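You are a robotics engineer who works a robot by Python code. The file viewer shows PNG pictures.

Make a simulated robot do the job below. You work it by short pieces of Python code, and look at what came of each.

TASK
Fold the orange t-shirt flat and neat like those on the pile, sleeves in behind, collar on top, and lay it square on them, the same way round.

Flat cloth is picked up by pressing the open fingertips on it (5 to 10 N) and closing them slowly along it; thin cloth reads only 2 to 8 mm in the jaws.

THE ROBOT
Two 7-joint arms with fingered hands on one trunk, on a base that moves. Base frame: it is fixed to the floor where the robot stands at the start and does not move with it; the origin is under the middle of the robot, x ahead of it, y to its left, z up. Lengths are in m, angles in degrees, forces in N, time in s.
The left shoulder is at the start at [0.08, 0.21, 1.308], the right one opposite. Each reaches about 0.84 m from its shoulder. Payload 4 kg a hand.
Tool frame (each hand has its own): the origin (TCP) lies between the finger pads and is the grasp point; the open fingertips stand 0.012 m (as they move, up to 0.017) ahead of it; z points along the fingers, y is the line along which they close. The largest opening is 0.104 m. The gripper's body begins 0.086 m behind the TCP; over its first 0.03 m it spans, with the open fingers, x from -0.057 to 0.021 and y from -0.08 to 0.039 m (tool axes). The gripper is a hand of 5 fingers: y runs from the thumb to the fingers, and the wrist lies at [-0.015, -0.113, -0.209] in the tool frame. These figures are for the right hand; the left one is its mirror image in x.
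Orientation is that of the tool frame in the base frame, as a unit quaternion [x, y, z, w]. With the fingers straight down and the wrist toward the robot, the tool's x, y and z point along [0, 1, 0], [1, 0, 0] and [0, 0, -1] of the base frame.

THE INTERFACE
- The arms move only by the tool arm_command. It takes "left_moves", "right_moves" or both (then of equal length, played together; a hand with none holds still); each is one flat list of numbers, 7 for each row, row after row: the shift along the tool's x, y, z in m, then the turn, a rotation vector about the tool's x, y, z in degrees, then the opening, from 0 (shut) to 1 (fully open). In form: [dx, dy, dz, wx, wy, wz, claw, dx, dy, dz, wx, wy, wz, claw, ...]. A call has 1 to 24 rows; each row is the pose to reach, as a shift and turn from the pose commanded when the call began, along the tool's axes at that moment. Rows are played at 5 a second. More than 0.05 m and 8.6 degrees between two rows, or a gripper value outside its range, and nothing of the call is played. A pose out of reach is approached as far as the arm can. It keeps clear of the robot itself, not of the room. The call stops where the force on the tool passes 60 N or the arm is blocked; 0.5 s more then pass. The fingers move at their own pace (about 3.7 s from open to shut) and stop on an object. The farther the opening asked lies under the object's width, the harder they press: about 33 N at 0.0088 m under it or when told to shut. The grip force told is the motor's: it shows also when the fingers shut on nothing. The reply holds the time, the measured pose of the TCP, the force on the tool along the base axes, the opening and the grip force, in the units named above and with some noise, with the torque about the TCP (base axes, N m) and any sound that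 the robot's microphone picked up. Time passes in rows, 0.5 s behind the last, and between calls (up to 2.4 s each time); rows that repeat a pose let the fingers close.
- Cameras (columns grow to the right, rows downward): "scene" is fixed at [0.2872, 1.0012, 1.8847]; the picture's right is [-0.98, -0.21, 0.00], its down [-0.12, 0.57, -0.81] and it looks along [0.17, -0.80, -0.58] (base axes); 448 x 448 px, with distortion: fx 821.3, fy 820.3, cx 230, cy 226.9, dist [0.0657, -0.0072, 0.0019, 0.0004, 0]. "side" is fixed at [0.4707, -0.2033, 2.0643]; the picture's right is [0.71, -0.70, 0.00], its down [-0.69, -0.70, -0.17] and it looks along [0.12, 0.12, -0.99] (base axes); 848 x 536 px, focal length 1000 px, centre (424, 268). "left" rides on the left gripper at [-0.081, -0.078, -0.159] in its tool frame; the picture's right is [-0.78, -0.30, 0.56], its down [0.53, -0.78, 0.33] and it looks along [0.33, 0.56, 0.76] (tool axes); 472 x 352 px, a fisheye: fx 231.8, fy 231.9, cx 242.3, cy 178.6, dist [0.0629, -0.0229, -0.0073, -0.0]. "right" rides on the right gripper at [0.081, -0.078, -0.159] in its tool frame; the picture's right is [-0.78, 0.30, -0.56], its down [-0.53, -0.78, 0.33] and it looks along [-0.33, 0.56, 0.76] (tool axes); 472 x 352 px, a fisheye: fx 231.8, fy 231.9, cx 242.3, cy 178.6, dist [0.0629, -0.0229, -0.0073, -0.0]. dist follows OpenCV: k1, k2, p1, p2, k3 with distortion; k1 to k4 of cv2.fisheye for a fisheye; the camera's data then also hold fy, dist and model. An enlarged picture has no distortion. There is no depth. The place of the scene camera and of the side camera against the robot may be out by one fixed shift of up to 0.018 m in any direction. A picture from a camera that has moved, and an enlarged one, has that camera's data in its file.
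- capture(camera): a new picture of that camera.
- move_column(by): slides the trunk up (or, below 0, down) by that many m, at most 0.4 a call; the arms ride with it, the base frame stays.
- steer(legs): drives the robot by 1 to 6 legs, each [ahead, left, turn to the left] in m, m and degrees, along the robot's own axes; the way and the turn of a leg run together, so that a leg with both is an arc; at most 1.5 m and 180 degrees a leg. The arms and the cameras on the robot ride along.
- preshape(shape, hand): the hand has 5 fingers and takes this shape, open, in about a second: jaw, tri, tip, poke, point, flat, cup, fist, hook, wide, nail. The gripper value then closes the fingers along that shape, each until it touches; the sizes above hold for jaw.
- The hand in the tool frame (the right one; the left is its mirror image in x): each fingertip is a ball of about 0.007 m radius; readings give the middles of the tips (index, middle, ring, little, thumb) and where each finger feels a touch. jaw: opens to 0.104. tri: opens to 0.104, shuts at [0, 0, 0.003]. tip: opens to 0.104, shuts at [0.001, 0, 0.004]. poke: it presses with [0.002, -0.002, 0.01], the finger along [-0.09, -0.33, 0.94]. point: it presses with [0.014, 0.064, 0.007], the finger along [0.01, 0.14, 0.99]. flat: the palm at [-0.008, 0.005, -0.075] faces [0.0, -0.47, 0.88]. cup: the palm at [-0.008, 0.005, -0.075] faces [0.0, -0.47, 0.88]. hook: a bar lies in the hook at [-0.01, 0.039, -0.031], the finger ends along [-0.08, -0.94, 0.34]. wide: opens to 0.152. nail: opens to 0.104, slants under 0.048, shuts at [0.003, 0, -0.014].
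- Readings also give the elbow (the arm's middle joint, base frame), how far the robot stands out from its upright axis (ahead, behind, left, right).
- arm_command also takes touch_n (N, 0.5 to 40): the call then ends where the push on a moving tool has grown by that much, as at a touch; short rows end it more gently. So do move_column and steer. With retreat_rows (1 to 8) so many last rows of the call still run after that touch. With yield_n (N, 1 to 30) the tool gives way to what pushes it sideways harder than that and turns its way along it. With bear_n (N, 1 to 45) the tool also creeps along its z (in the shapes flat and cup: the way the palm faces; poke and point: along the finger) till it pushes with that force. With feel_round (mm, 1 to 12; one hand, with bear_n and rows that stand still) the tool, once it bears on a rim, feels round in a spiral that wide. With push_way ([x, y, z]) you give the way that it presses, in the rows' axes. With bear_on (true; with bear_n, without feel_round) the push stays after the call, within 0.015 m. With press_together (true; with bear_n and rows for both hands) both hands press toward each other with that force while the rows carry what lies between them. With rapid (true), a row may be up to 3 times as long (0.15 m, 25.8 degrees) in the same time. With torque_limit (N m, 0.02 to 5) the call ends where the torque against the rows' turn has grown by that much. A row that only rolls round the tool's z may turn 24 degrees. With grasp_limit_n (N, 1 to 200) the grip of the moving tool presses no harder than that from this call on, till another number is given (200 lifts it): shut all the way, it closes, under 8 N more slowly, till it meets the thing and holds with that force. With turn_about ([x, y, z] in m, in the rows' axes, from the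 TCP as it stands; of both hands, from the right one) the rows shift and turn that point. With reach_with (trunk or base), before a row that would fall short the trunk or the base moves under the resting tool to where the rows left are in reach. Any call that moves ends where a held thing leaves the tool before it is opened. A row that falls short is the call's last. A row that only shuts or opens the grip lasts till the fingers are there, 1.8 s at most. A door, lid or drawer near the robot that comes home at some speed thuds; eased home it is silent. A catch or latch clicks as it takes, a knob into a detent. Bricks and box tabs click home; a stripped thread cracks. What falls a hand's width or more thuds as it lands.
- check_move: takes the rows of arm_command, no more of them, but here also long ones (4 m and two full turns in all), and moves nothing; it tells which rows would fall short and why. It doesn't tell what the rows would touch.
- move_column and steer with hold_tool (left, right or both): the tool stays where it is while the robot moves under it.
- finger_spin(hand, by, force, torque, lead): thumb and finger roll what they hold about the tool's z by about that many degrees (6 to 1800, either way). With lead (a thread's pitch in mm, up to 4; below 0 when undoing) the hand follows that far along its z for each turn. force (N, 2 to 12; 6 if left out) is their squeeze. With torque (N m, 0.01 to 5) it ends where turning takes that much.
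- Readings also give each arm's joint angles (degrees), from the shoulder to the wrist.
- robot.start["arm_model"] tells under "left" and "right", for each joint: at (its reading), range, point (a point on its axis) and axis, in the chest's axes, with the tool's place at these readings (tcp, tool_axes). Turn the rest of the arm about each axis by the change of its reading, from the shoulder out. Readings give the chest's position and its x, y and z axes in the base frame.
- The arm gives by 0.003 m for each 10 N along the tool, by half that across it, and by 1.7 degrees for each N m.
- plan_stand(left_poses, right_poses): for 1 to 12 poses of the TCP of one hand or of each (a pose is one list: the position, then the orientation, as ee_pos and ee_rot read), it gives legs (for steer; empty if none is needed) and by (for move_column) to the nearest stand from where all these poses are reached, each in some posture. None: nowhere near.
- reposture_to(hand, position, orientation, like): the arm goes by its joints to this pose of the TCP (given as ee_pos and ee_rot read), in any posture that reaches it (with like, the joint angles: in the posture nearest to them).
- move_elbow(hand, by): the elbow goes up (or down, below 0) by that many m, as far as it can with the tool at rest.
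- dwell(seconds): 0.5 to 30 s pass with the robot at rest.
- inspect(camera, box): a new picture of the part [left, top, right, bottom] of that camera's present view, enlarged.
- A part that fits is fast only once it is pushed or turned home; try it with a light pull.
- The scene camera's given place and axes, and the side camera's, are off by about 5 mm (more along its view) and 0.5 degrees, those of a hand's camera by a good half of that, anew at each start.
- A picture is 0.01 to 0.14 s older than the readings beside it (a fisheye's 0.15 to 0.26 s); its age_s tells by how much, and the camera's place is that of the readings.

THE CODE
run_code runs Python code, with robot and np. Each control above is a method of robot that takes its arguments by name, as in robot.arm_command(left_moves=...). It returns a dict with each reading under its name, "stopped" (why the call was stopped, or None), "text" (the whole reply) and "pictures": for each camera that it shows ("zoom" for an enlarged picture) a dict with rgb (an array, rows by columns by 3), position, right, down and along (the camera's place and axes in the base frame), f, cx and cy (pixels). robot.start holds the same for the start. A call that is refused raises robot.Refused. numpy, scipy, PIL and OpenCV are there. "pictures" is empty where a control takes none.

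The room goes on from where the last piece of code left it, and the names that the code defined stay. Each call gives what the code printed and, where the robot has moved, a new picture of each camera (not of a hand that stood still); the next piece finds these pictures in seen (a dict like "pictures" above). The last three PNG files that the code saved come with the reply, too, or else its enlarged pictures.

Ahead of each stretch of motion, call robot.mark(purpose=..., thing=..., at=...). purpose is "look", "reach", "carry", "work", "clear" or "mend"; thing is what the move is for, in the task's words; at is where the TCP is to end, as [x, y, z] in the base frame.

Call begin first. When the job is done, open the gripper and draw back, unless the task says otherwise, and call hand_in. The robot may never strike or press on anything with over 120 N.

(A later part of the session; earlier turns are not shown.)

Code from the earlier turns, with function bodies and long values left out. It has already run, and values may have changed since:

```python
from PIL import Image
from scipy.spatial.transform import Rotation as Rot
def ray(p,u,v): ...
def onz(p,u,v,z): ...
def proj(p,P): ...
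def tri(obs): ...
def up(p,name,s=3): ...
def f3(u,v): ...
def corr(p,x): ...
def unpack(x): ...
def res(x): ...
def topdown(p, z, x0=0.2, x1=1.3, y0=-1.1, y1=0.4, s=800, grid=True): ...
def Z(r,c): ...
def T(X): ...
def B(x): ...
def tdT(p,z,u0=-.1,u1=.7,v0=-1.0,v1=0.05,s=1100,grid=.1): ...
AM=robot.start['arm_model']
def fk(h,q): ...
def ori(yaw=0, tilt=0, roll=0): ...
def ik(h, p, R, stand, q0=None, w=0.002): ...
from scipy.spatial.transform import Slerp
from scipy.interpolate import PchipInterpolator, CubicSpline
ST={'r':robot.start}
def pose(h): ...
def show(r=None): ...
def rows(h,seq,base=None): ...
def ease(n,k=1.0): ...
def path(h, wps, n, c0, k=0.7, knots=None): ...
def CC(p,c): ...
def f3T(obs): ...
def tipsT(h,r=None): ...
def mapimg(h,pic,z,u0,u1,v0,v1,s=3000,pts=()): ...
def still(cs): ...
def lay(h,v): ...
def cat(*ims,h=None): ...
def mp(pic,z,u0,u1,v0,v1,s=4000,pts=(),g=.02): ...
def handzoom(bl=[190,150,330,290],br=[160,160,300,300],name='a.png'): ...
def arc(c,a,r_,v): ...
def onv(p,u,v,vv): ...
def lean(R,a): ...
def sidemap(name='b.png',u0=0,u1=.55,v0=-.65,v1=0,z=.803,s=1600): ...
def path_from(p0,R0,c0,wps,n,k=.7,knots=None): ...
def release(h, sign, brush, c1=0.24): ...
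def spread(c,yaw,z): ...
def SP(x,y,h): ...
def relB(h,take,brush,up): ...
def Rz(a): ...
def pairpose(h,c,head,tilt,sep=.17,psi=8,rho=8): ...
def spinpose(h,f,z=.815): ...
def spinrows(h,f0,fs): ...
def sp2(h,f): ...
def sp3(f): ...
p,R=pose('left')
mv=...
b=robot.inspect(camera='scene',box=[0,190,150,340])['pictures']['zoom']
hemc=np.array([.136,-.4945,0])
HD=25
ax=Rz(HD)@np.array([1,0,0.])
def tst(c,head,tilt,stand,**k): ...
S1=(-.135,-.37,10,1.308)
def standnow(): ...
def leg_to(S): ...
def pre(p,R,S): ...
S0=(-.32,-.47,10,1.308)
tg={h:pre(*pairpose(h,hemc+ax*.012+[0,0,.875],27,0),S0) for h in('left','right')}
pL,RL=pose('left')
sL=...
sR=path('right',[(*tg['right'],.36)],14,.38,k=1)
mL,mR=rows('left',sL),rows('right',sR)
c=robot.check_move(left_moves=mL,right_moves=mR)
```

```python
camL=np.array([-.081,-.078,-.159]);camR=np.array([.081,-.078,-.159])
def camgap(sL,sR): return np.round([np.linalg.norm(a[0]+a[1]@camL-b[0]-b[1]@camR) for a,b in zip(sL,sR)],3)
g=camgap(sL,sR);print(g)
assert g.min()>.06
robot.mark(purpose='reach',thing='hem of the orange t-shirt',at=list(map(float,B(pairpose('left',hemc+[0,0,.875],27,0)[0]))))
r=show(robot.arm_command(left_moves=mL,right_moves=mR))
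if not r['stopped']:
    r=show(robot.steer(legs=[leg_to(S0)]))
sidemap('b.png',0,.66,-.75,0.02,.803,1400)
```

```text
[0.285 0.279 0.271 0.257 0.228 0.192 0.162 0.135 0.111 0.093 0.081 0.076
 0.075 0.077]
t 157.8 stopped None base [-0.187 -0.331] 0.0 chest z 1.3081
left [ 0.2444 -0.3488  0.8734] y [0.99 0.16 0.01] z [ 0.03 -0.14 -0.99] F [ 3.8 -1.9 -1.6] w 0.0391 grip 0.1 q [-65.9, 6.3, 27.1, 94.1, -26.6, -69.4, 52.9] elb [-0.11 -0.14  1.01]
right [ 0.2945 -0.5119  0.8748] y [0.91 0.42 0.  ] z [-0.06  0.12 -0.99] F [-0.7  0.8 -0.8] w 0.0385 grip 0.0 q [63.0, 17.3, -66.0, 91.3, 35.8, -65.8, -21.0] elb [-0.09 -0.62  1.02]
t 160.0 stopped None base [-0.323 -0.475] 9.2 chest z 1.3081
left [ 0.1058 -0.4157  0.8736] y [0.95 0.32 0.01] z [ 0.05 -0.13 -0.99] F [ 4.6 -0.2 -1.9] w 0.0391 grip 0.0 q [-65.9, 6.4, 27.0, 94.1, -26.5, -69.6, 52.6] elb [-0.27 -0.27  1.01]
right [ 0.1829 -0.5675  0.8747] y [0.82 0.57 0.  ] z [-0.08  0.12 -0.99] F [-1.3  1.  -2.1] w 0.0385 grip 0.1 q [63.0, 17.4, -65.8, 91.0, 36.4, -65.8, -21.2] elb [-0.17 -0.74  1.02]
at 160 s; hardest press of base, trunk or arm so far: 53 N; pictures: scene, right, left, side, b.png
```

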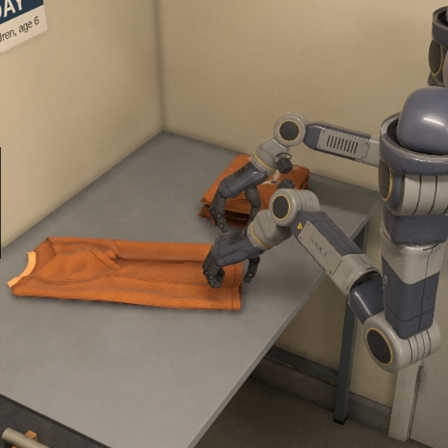

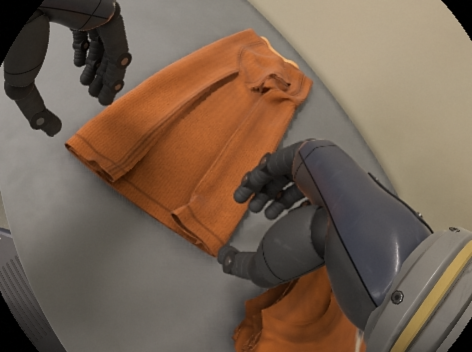

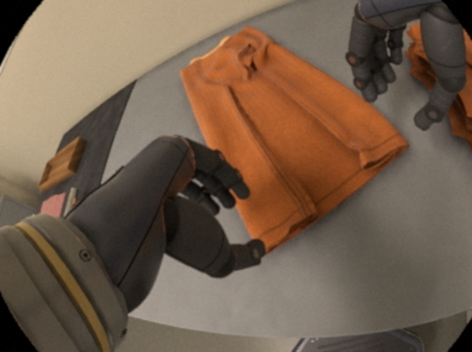

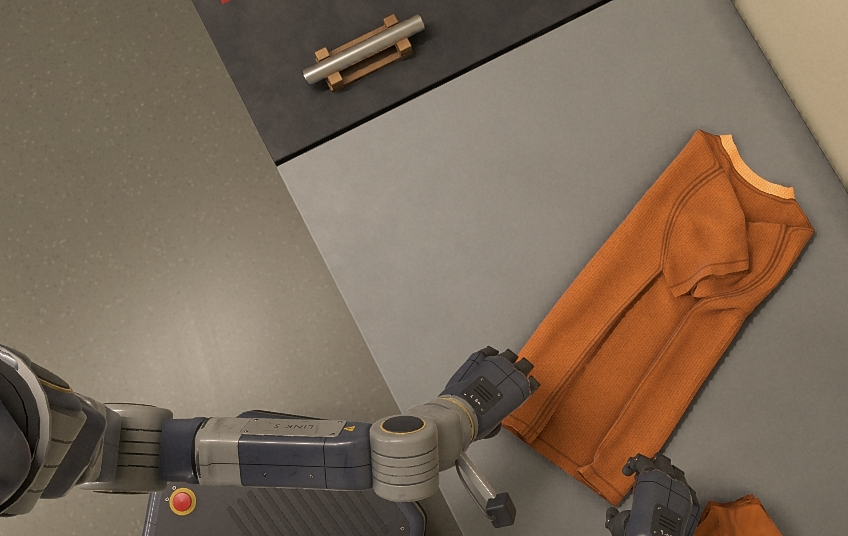

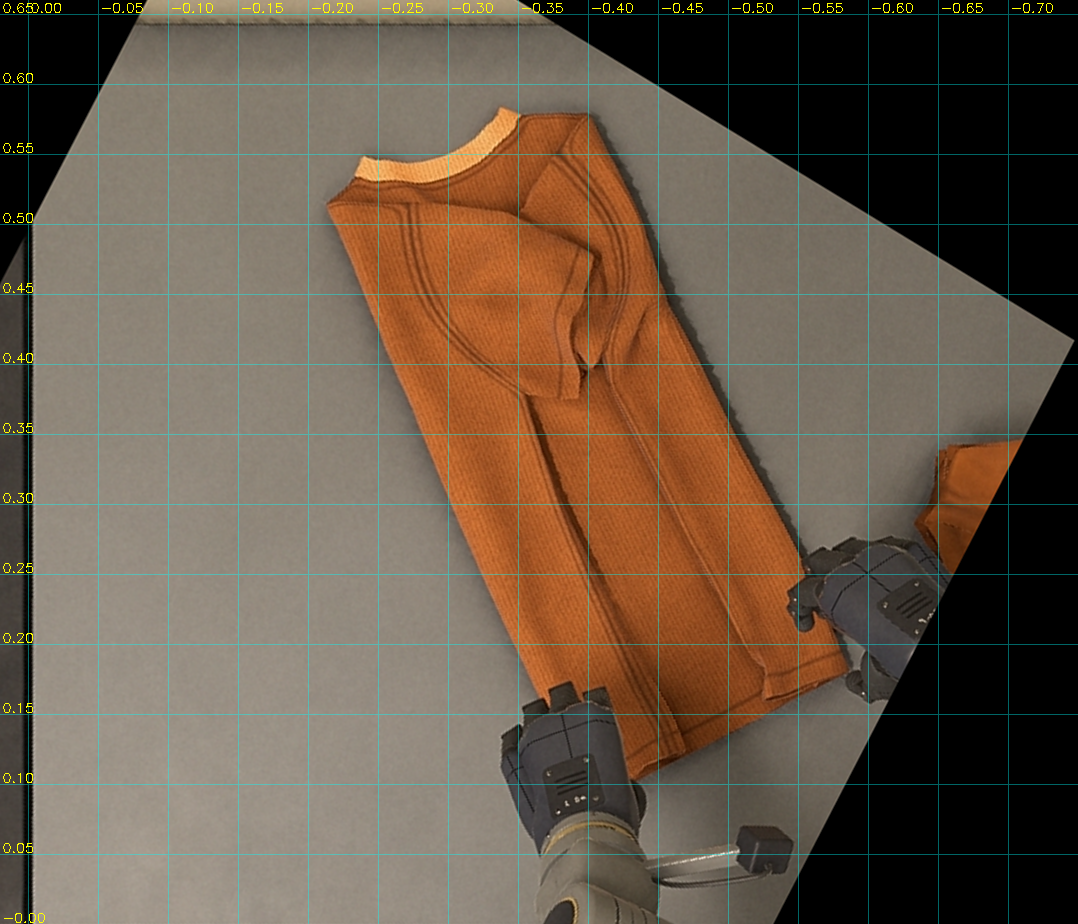

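```python
a=robot.inspect(camera='left',box=[200,100,430,330])['pictures']['zoom']
b=robot.inspect(camera='right',box=[50,80,280,310])['pictures']['zoom']
Image.fromarray(cat(a['rgb'],b['rgb'])).resize((1600,800),Image.LANCZOS).save('a.png')
pts=[t for h in('left','right') for t in tipsT(h)]
Image.fromarray(cat(mp(a,.805,.06,.26,-.62,-.36,3200,pts),mp(b,.805,.06,.26,-.62,-.36,3200,pts))).save('c.png')
sidemap('b.png',.06,.26,-.62,-.36,.805,3200)
```

```text
at 160 s; hardest press of base, trunk or arm so far: 53 N; pictures: a.png, c.png, b.png
```

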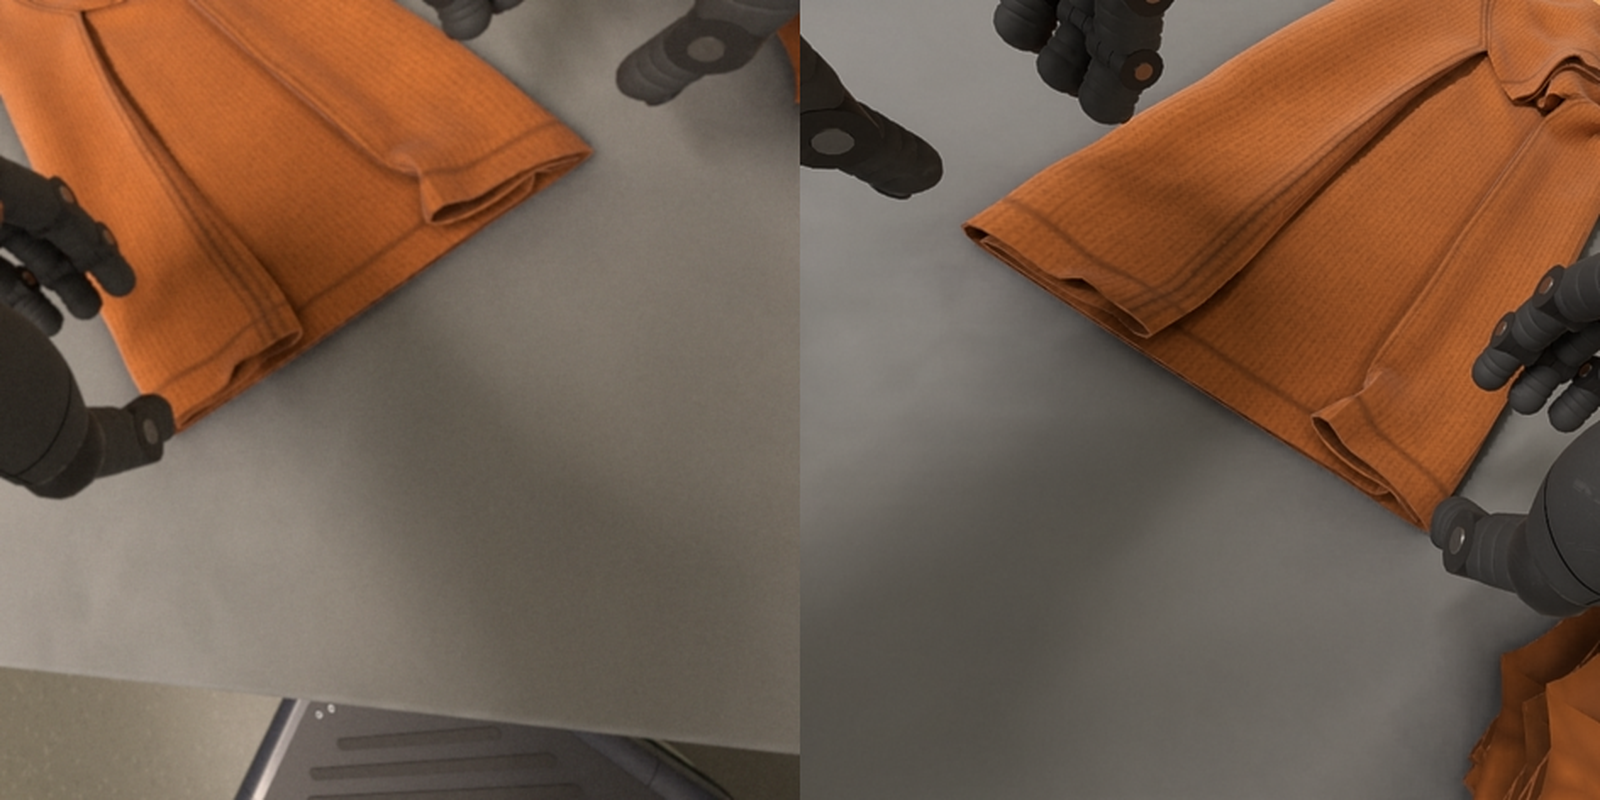

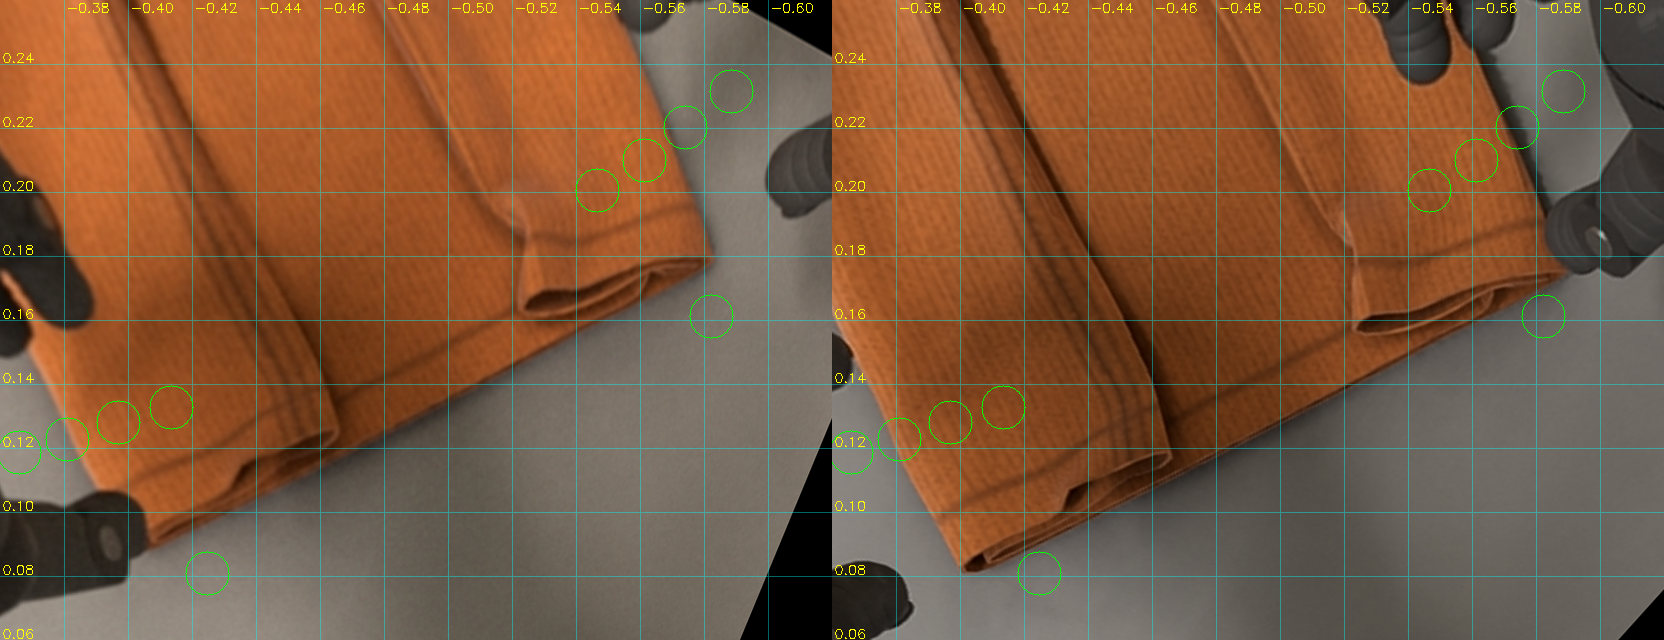

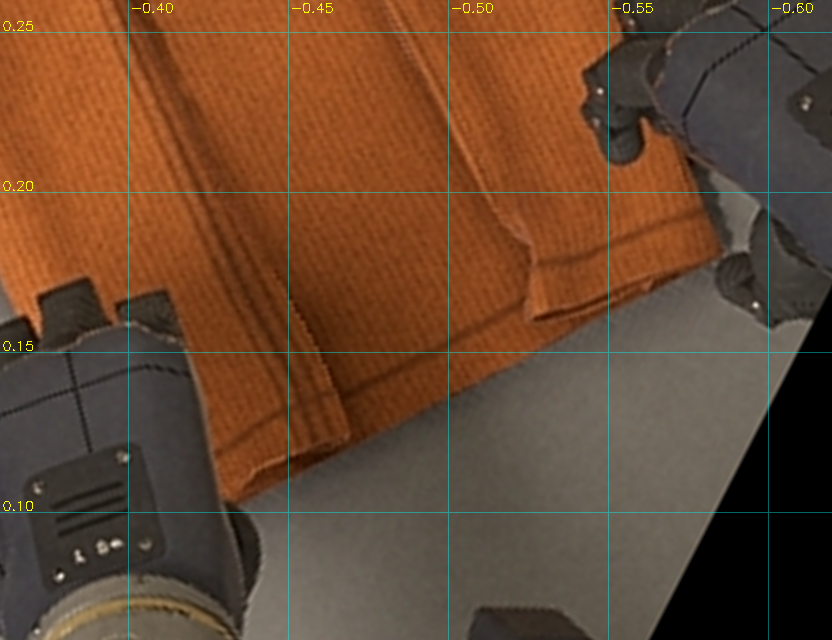

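```python
hemc=np.array([.132,-.4945,0]);H0=26.5;ax0=Rz(H0)@np.array([1,0,0.])
SEP=.162
G={h:pairpose(h,hemc+ax0*.0165+[0,0,.8185],H0,4,sep=SEP) for h in('left','right')}
sq={h:path(h,[(*G[h],.36)],5,.36,k=.9) for h in G}
print(camgap(sq['left'],sq['right']))
robot.mark(purpose='reach',thing='hem of the orange t-shirt',at=list(map(float,B(G['left'][0]))))
r=show(robot.arm_command(left_moves=rows('left',sq['left']),right_moves=rows('right',sq['right'])))
for h in G:
    t=tipsT(h);print(h,'in',((t-hemc)@ax0).round(3),'lat',((t-hemc)@(Rz(90)@ax0)).round(3),'z',t[:,2].round(4))
a,b=handzoom([170,130,350,310],[140,130,320,310])
```

```text
[0.076 0.074 0.072 0.07  0.069]
t 161.6 stopped None base [-0.323 -0.475] 9.2 chest z 1.3081
left [ 0.1107 -0.4149  0.8188] y [0.95 0.32 0.07] z [ 0.1  -0.1  -0.99] F [ 3.  -0.3 -1.3] w 0.0391 grip 0.0 q [-66.3, 4.0, 25.4, 84.3, -32.5, -58.3, 61.8] elb [-0.28 -0.26  1.01]
right [ 0.1825 -0.5594  0.8187] y [0.82 0.57 0.07] z [-0.02  0.15 -0.99] F [-0.5 -0.7  1.2] w 0.0385 grip 0.1 q [66.3, 10.4, -66.2, 82.9, 37.5, -54.7, -33.4] elb [-0.2  -0.71  1.01]
left in [ 0.042  0.045  0.047  0.05  -0.01 ] lat [0.071 0.088 0.104 0.119 0.084] z [0.8188 0.8151 0.8172 0.8267 0.8147]
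right in [ 0.041  0.043  0.047  0.05  -0.01 ] lat [-0.07  -0.087 -0.103 -0.121 -0.084] z [0.8172 0.8149 0.8163 0.8268 0.8141]
at 162 s; hardest press of base, trunk or arm so far: 53 N; pictures: scene, right, left, side, a.png
```

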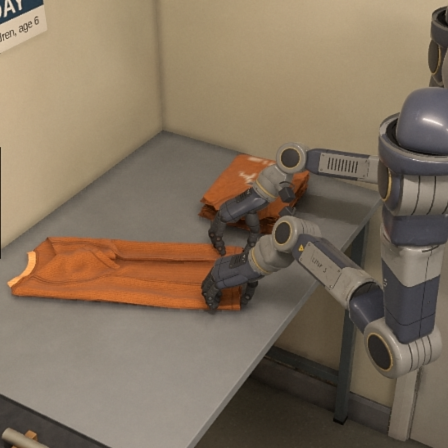

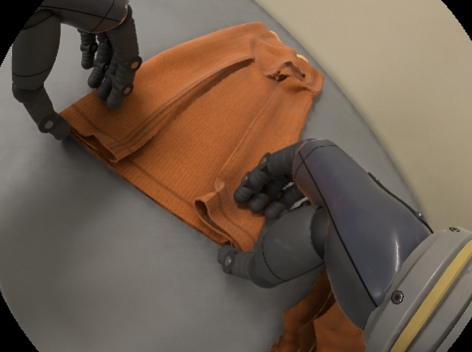

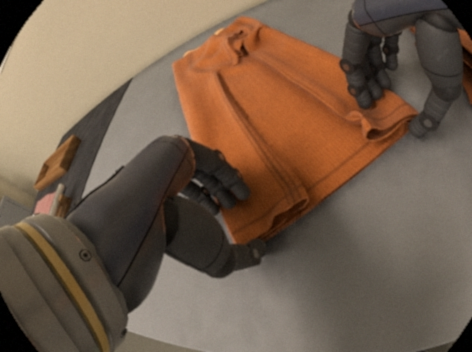

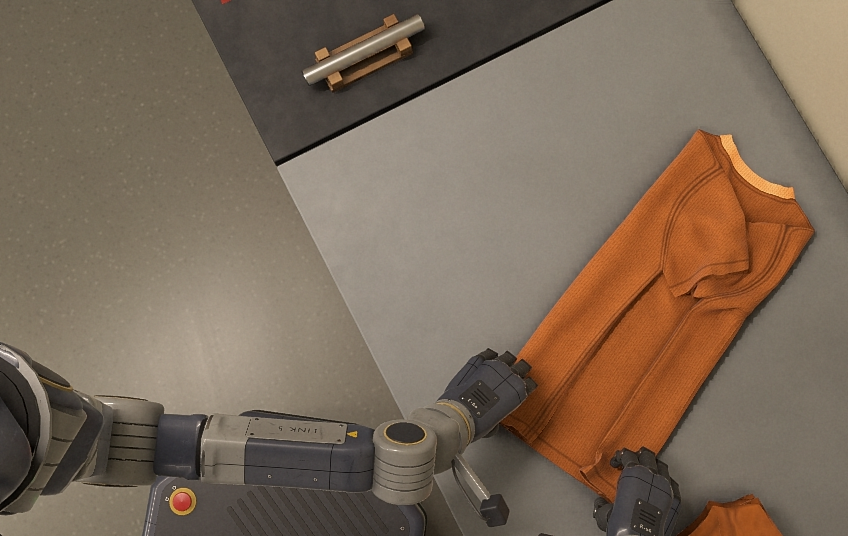

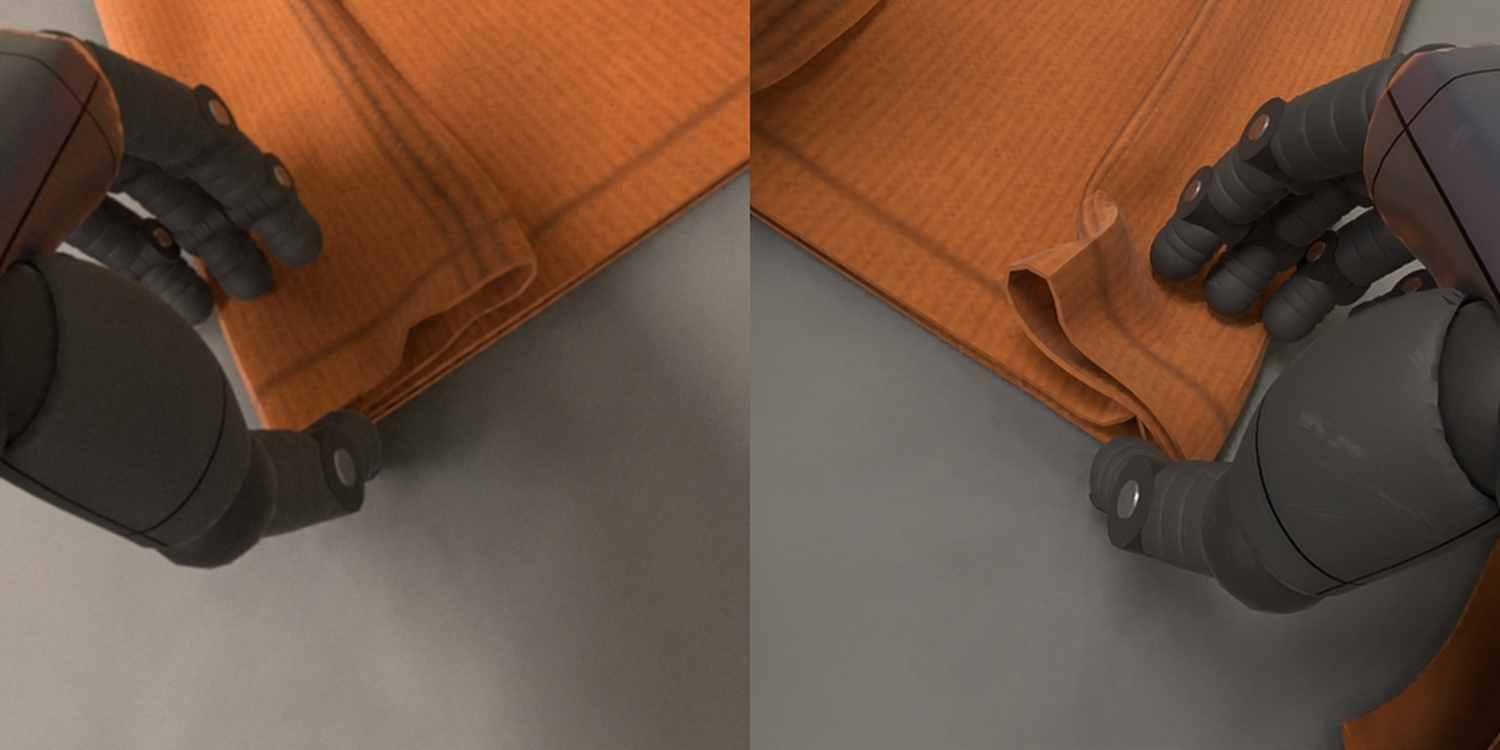

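```python
G2={h:pairpose(h,hemc+ax0*.0165+[0,0,.8165],H0,7,sep=SEP) for h in('left','right')}
cs=[.36,.36,.36,.36,.32,.28,.24,.2,.16,.12,.08,.04,0,0,0]
mv={h:rows(h,[(*G2[h],c) for c in cs],base=G[h]) for h in G}
robot.mark(purpose='reach',thing='hem of the orange t-shirt',at=list(map(float,B(G2['left'][0]))))
r=show(robot.arm_command(left_moves=mv['left'],right_moves=mv['right'],bear_n=6))
for h in G:
    t=tipsT(h);print(h,'in',((t-hemc)@ax0).round(3),'lat',((t-hemc)@(Rz(90)@ax0)).round(3),'z',t[:,2].round(4))
a,b=handzoom([170,130,350,310],[140,130,320,310])
```

```text
t 167.5 stopped None base [-0.323 -0.475] 9.2 chest z 1.3082
left [ 0.1126 -0.4158  0.8121] y [0.94 0.31 0.13] z [ 0.16 -0.08 -0.98] F [3.  1.  7.8] w 0.0089 grip 32.6 q [-67.2, 3.2, 24.2, 82.0, -38.0, -55.3, 67.5] elb [-0.28 -0.25  1.01]
right [ 0.1834 -0.5575  0.8143] y [0.82 0.56 0.13] z [ 0.04  0.17 -0.99] F [-0.5  1.   8.4] w 0.0069 grip 32.5 q [69.0, 7.1, -65.7, 82.3, 39.0, -51.6, -40.2] elb [-0.21 -0.7   1.01]
left in [0.028 0.03  0.03  0.033 0.015] lat [0.064 0.087 0.105 0.121 0.075] z [0.8125 0.8098 0.8096 0.8194 0.8125]
right in [0.028 0.033 0.029 0.032 0.021] lat [-0.069 -0.088 -0.105 -0.121 -0.08 ] z [0.8134 0.8122 0.8122 0.8224 0.8169]
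at 168 s; hardest press of base, trunk or arm so far: 53 N; pictures: scene, right, left, side, a.png
```

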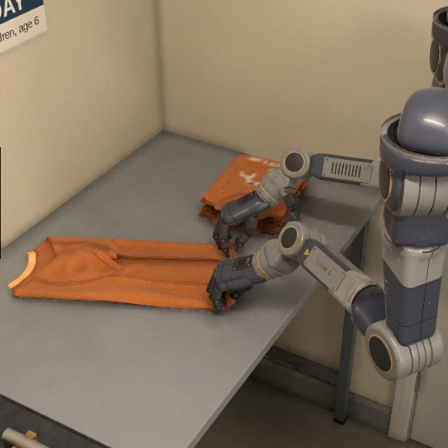

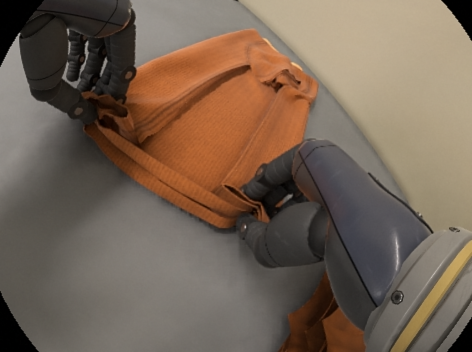

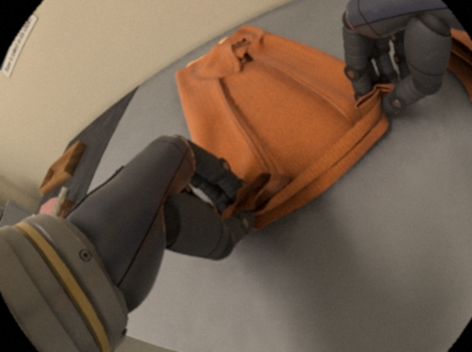

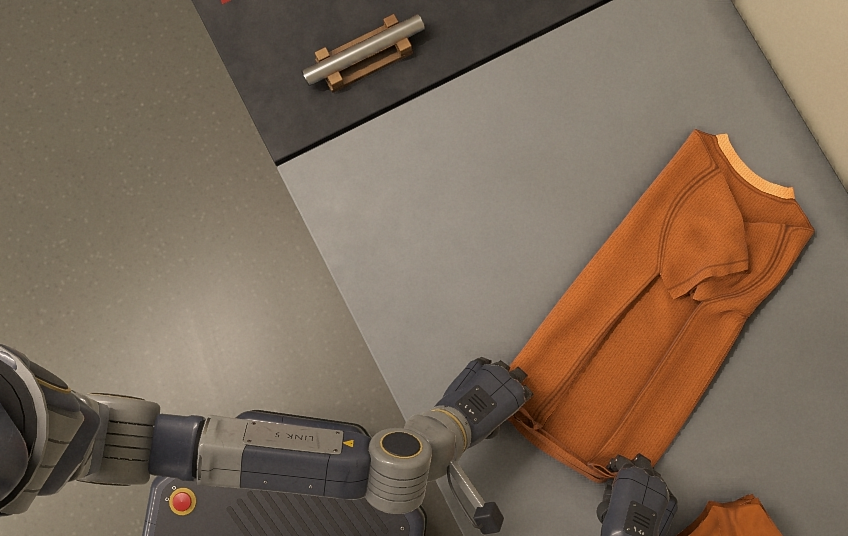

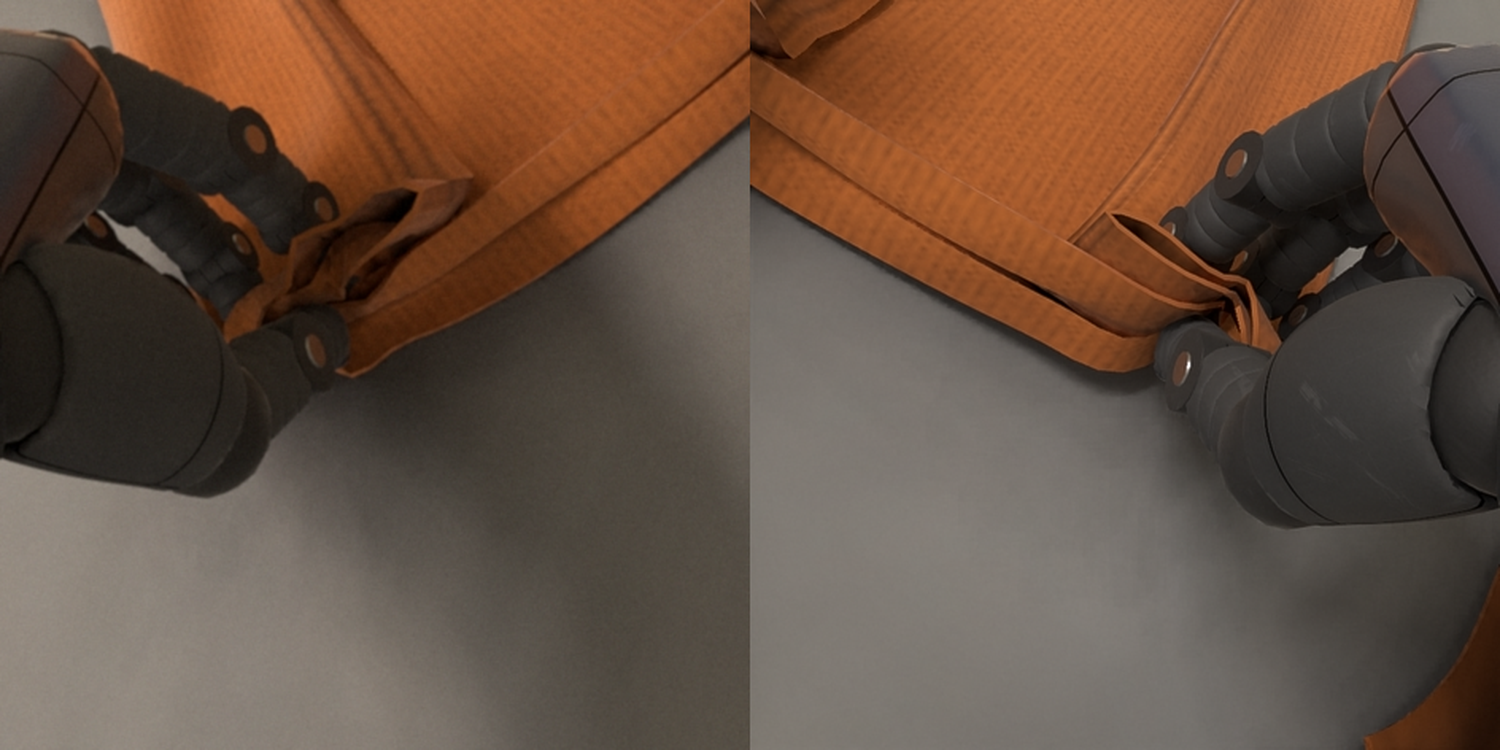

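```python
CM={}
for h in G:
    p,R=pose(h);Rc=G2[h][1]
    d=(p-G2[h][0])@Rc[:,2]+.0022
    CM[h]=(G2[h][0]+Rc[:,2]*d,Rc)
cen=(CM['left'][0]+CM['right'][0])/2;print(cen)
def pairpath(c0,h0,t0,wps,n,k=.7,knots=None,sep=None):
    # wps: (centre,head,tilt); returns rows of both hands and their last poses
    P=np.array([np.r_[c0,h0,t0]]+[np.r_[w[0],w[1],w[2]] for w in wps])
    if knots is None:
        d=np.r_[0,np.cumsum(np.linalg.norm(np.diff(P[:,:3],axis=0),axis=1)+1e-4)];knots=d/d[-1]
    f=PchipInterpolator(knots,P)
    return [f(x) for x in np.clip(ease(n,k),0,1)]
def pairrows(Q,claw=0,sep=None):
    sep=SEP if sep is None else sep;out={};last={}
    for h in('left','right'):
        s=[(*pairpose(h,q[:3],q[3],q[4],sep=(sep[i] if hasattr(sep,'__len__') else sep)),(claw[i] if hasattr(claw,'__len__') else claw)) for i,q in enumerate(Q)]
        out[h]=rows(h,s,base=CM[h]);last[h]=s[-1][:2]
    return out,last
c1=np.r_[cen[:2],0]-ax*.05+[0,0,.835]
Q=pairpath(cen,H0,7,[(np.r_[cen[:2],0]-ax*.012+[0,0,.828],26,7),(c1,24.5,7)],7,k=.8)
mv,last=pairrows(Q)
print(robot.check_move(left_moves=mv['left'],right_moves=mv['right'])['text'][:60])
robot.mark(purpose='work',thing='orange t-shirt (pull the strip straight)',at=list(map(float,B(last['left'][0]))))
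r=show(robot.arm_command(left_moves=mv['left'],right_moves=mv['right']));CM=last
a,b=handzoom([130,60,400,330],[80,60,350,330])
sidemap('b.png',0,.62,-.7,-.1,.803,1600)
```

```text
[ 0.14736351 -0.48700902  0.81075324]
every row is in reach
left fingertips at the last pose, as n
t 171.8 stopped None base [-0.323 -0.475] 9.2 chest z 1.3081
left [ 0.0694 -0.4339  0.8324] y [0.95 0.29 0.12] z [ 0.15 -0.08 -0.99] F [ 4.  -0.2 -0.7] w 0.004 grip 32.6 q [-71.4, -1.8, 18.8, 90.7, -37.3, -63.5, 71.4] elb [-0.29 -0.23  1.01]
right [ 0.1354 -0.5812  0.8342] y [0.84 0.53 0.12] z [ 0.03  0.16 -0.99] F [-0.5  0.8 -1.1] w 0.0043 grip 15.4 q [77.5, -11.6, -52.6, 95.1, 30.3, -65.6, -55.7] elb [-0.25 -0.6   1.02]
at 173 s; hardest press of base, trunk or arm so far: 53 N; pictures: scene, right, left, side, a.png, b.png
```

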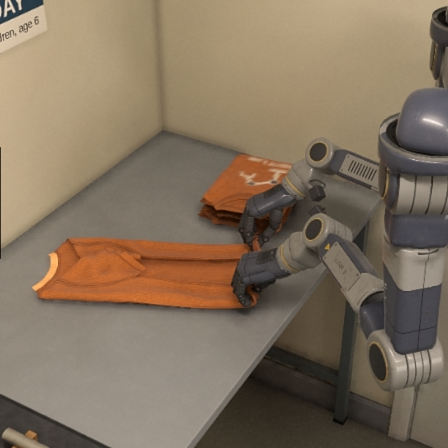

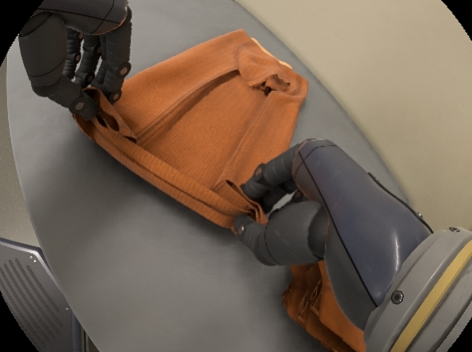

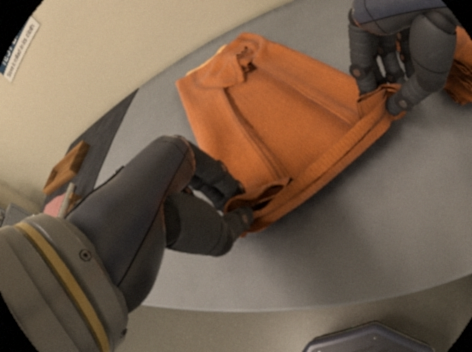

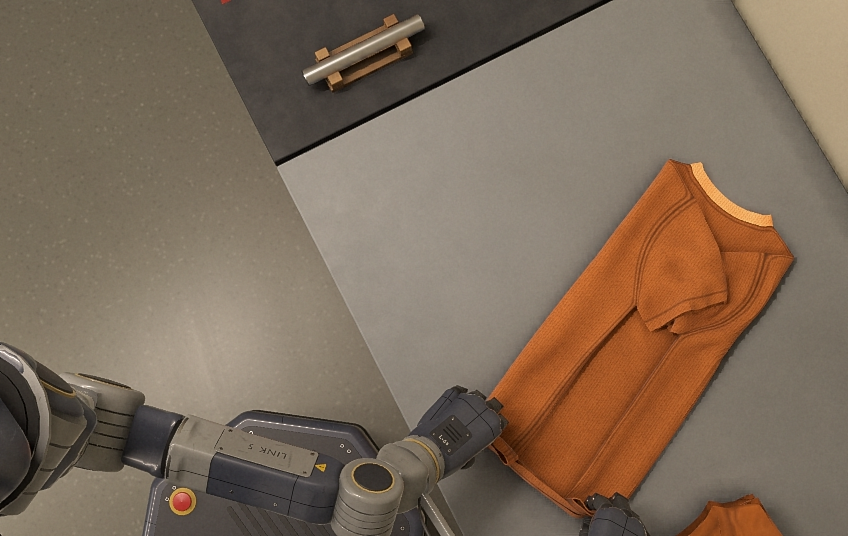

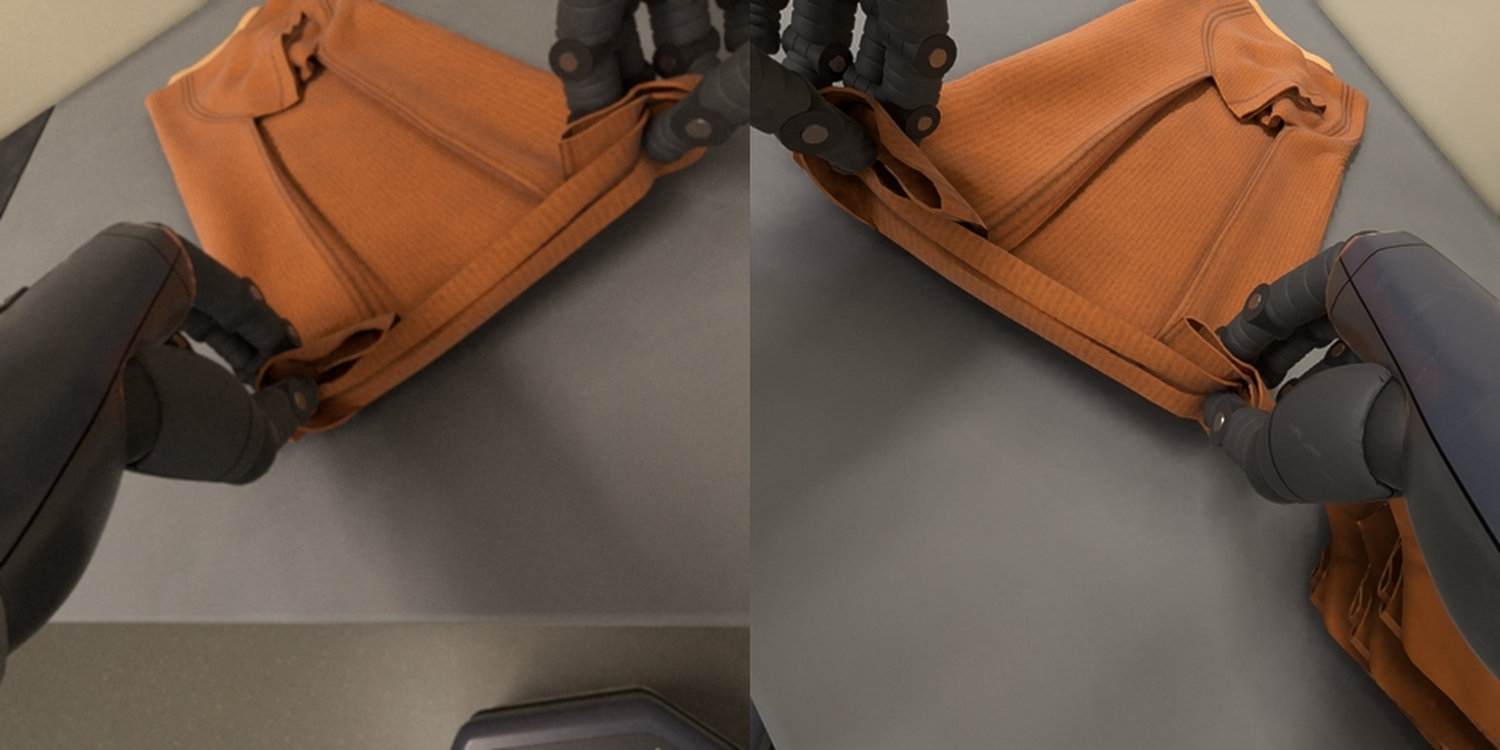

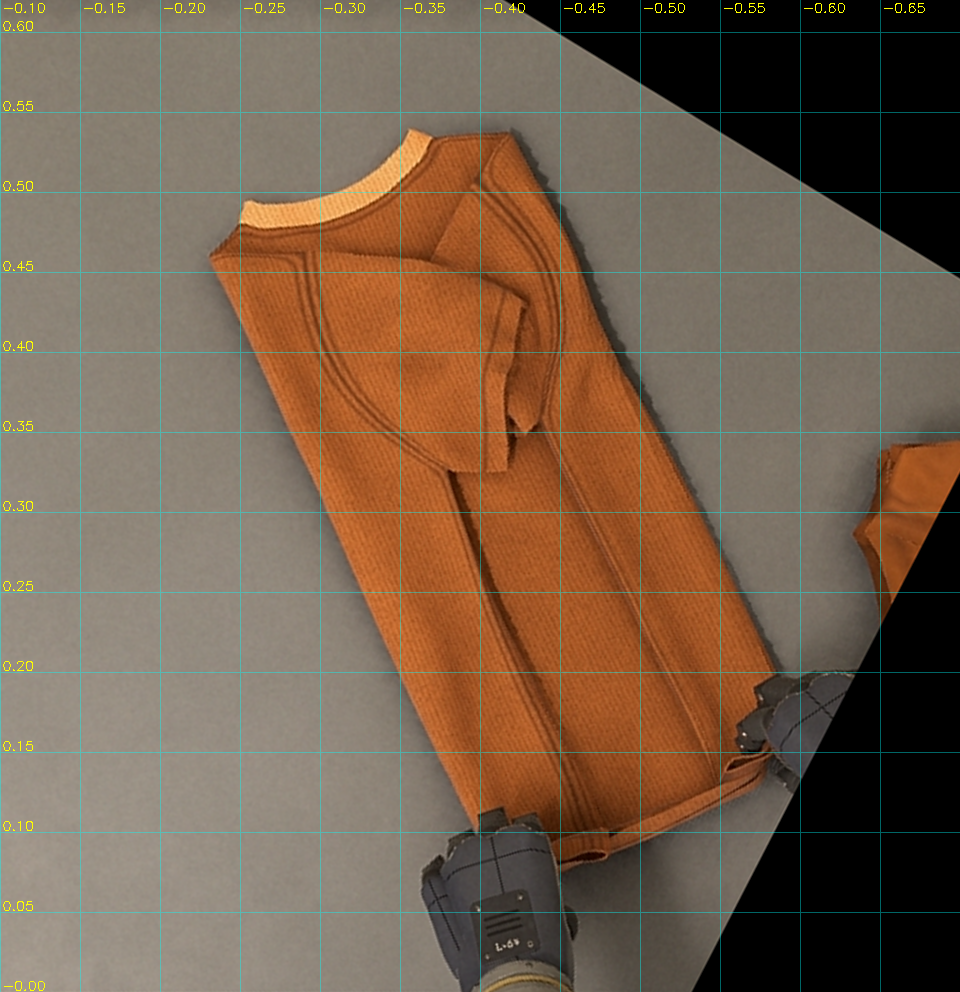

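```python
SH=np.array([.499,-.3245,0]);HD=25.5;ax=Rz(HD)@np.array([1,0,0.]);lat=Rz(90)@ax
def X(xs,z,l=0):return SH+ax*xs+lat*l+[0,0,z]
print((c1-SH)@ax,(c1-SH)@lat)
Q=pairpath(c1,24.5,7,[(X(-.35,.912,.003),25,13),(X(-.275,.982,.002),25.3,18),(X(-.232,1.002,.001),25.5,20),(X(-.19,.980),25.5,20),(X(-.135,.931),25.5,19)],22,k=.55)
mv,last=pairrows(Q)
print(np.round([[(q[:3]-SH)@ax,q[2],q[4]] for q in Q],3).tolist())
ck=robot.check_move(left_moves=mv['left'],right_moves=mv['right'])['text'];print(ck[:200])
assert ck.startswith('every')
robot.mark(purpose='work',thing='orange t-shirt (fold the hem half over)',at=list(map(float,B(last['left'][0]))))
r=show(robot.arm_command(left_moves=mv['left'],right_moves=mv['right']));CM=last
b=robot.inspect(camera='scene',box=[0,130,260,390])['pictures']['zoom']
Image.fromarray(b['rgb']).resize((900,900),Image.LANCZOS).save('c.png')
sidemap('b.png',0.1,.62,-.7,-.1,.803,1600)
```

```text
-0.4373419574225437 0.005141490133834462
[[-0.43, 0.841, 7.487], [-0.422, 0.849, 8.098], [-0.411, 0.858, 8.819], [-0.399, 0.868, 9.634], [-0.386, 0.879, 10.529], [-0.372, 0.892, 11.49], [-0.357, 0.905, 12.503], [-0.342, 0.92, 13.556], [-0.327, 0.935, 14.646], [-0.311, 0.952, 15.749], [-0.295, 0.967, 16.835], [-0.277, 0.981, 17.876], [-0.258, 0.993, 19.034], [-0.238, 1.001, 19.935], [-0.219, 0.999, 20.0], [-0.201, 0.988, 20.0], [-0.185, 0.977, 19.991], [-0.171, 0.966, 19.872], [-0.159, 0.956, 19.667], [-0.149, 0.947, 19.428], [-0.141, 0.938, 19.197], [-0.135, 0.931, 19.0]]
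every row is in reach
left fingertips at the last pose, as now bent (base frame): [[0.836, -0.197, 0.929], [0.831, -0.182, 0.927], [0.826, -0.165, 0.927], [0.824, -0.15, 0.938], [0.822, -0.195, 0.93]]
t 178.2 stopped None base [-0.323 -0.475] 9.2 chest z 1.3088
left [ 0.3429 -0.3095  0.9278] y [0.91 0.28 0.32] z [ 0.33  0.01 -0.94] F [ 2.1 -2.6 -1. ] w 0.0039 grip 33.2 q [-36.0, 35.8, 30.3, 61.1, -33.7, -38.6, 25.9] elb [-0.14 -0.33  1.06]
right [ 0.4122 -0.4552  0.9295] y [0.79 0.53 0.32] z [ 0.22  0.25 -0.94] F [-0.1  1.  -1.2] w 0.0025 grip 14.4 q [18.3, 51.4, -52.3, 43.6, 62.9, -29.9, -23.6] elb [ 0.01 -0.72  1.11]
at 178 s; hardest press of base, trunk or arm so far: 53 N; pictures: scene, right, left, side, c.png, b.png
```

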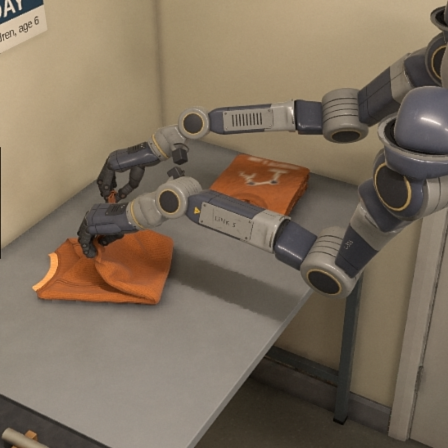

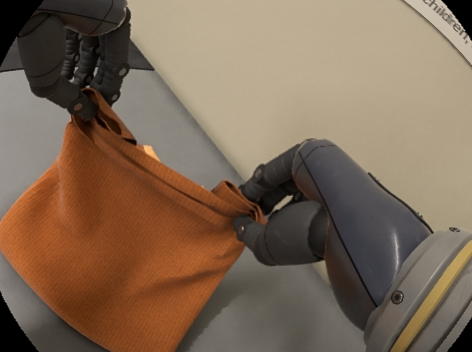

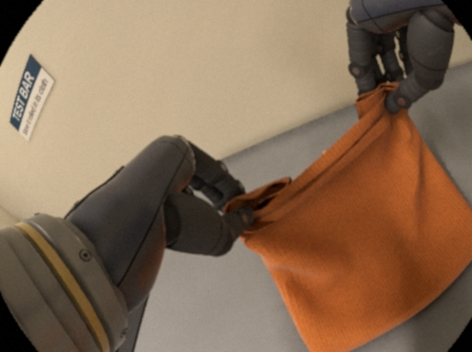

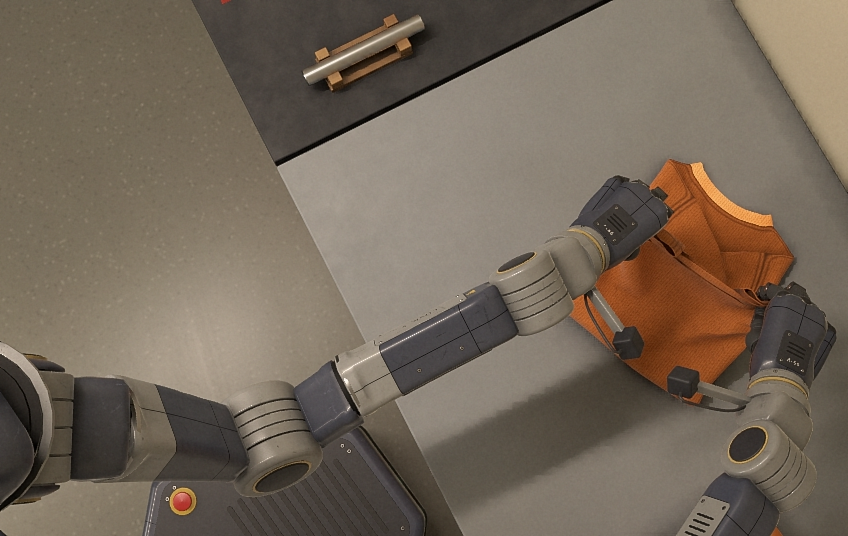

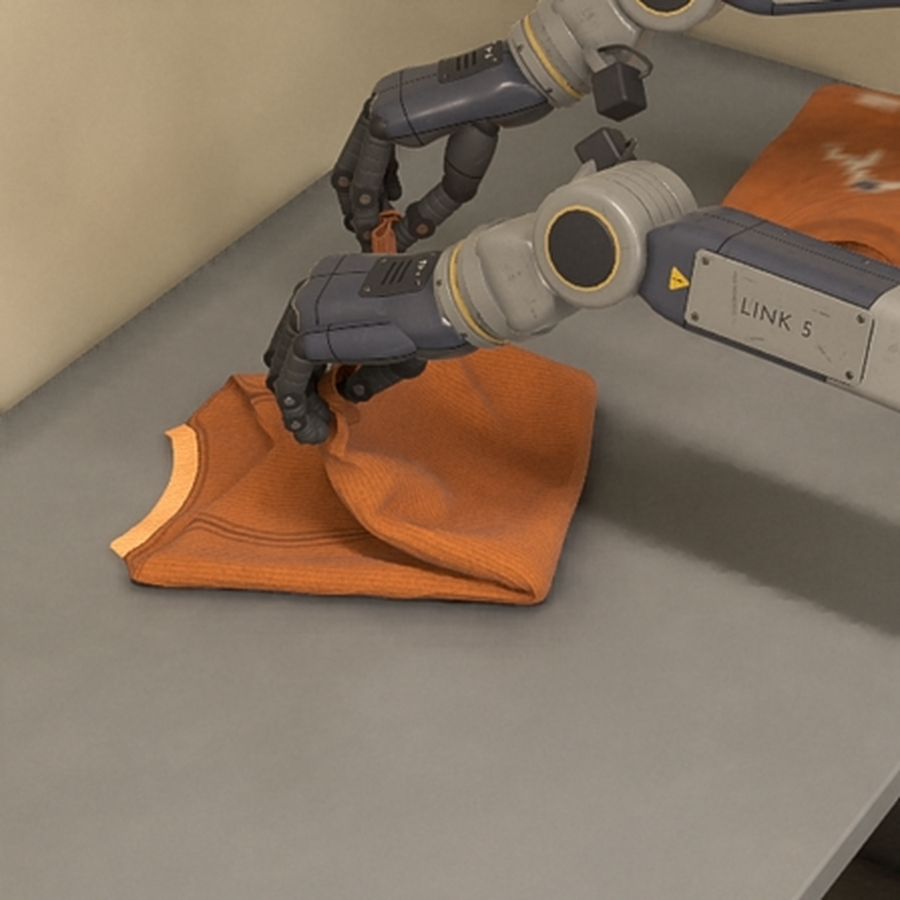

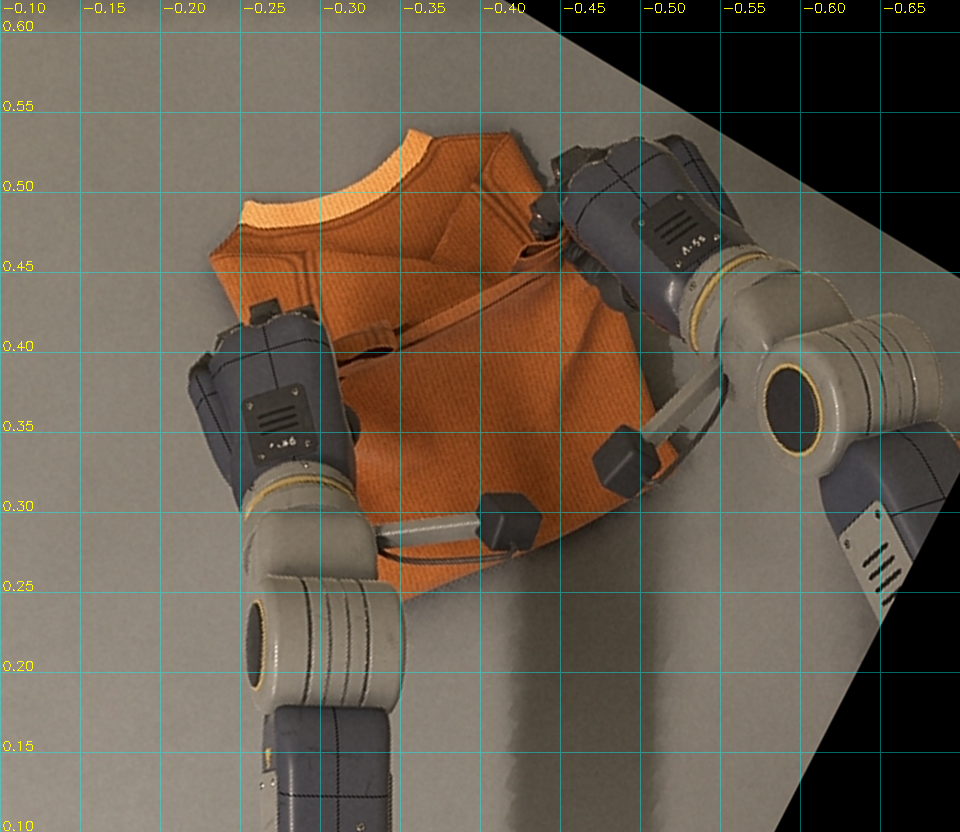

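```python
S1=(-.15,-.39,10,1.308)
print(leg_to(S1))
robot.mark(purpose='work',thing='orange t-shirt (fold the hem half over)',at=list(map(float,B(CM['left'][0]))))
r=show(robot.steer(legs=[leg_to(S1)],hold_tool='both'))
for h in CM: print(h,(pose(h)[0]-CM[h][0]).round(4),np.degrees(Rot.from_matrix(pose(h)[1]@CM[h][1].T).as_rotvec()).round(2))
sidemap('b.png',0.1,.62,-.7,-.1,.803,1600)
```

```text
[0.1848, 0.055, 0.8]
t 182.6 stopped None base [-0.149 -0.386] 10.0 chest z 1.3079
left [ 0.3406 -0.3129  0.9283] y [0.91 0.27 0.32] z [ 0.33  0.01 -0.94] F [ 6.1 -1.7 -1.9] w 0.0037 grip 32.6 q [-62.4, 9.6, 23.8, 92.8, -42.4, -59.5, 53.0] elb [-0.09 -0.2   1.01]
right [ 0.4088 -0.4592  0.9301] y [0.79 0.52 0.32] z [ 0.22  0.26 -0.94] F [-0.  -0.2 -0.4] w 0.0027 grip 14.1 q [63.7, 16.7, -64.7, 93.2, 43.6, -50.4, -28.3] elb [-0.   -0.65  1.02]
left [-0.0017 -0.0034 -0.0027] [ 0.21  0.21 -0.12]
right [-0.0032 -0.0035 -0.0009] [ 0.12 -0.03 -0.23]
at 183 s; hardest press of base, trunk or arm so far: 53 N; pictures: scene, right, left, side, b.png
```

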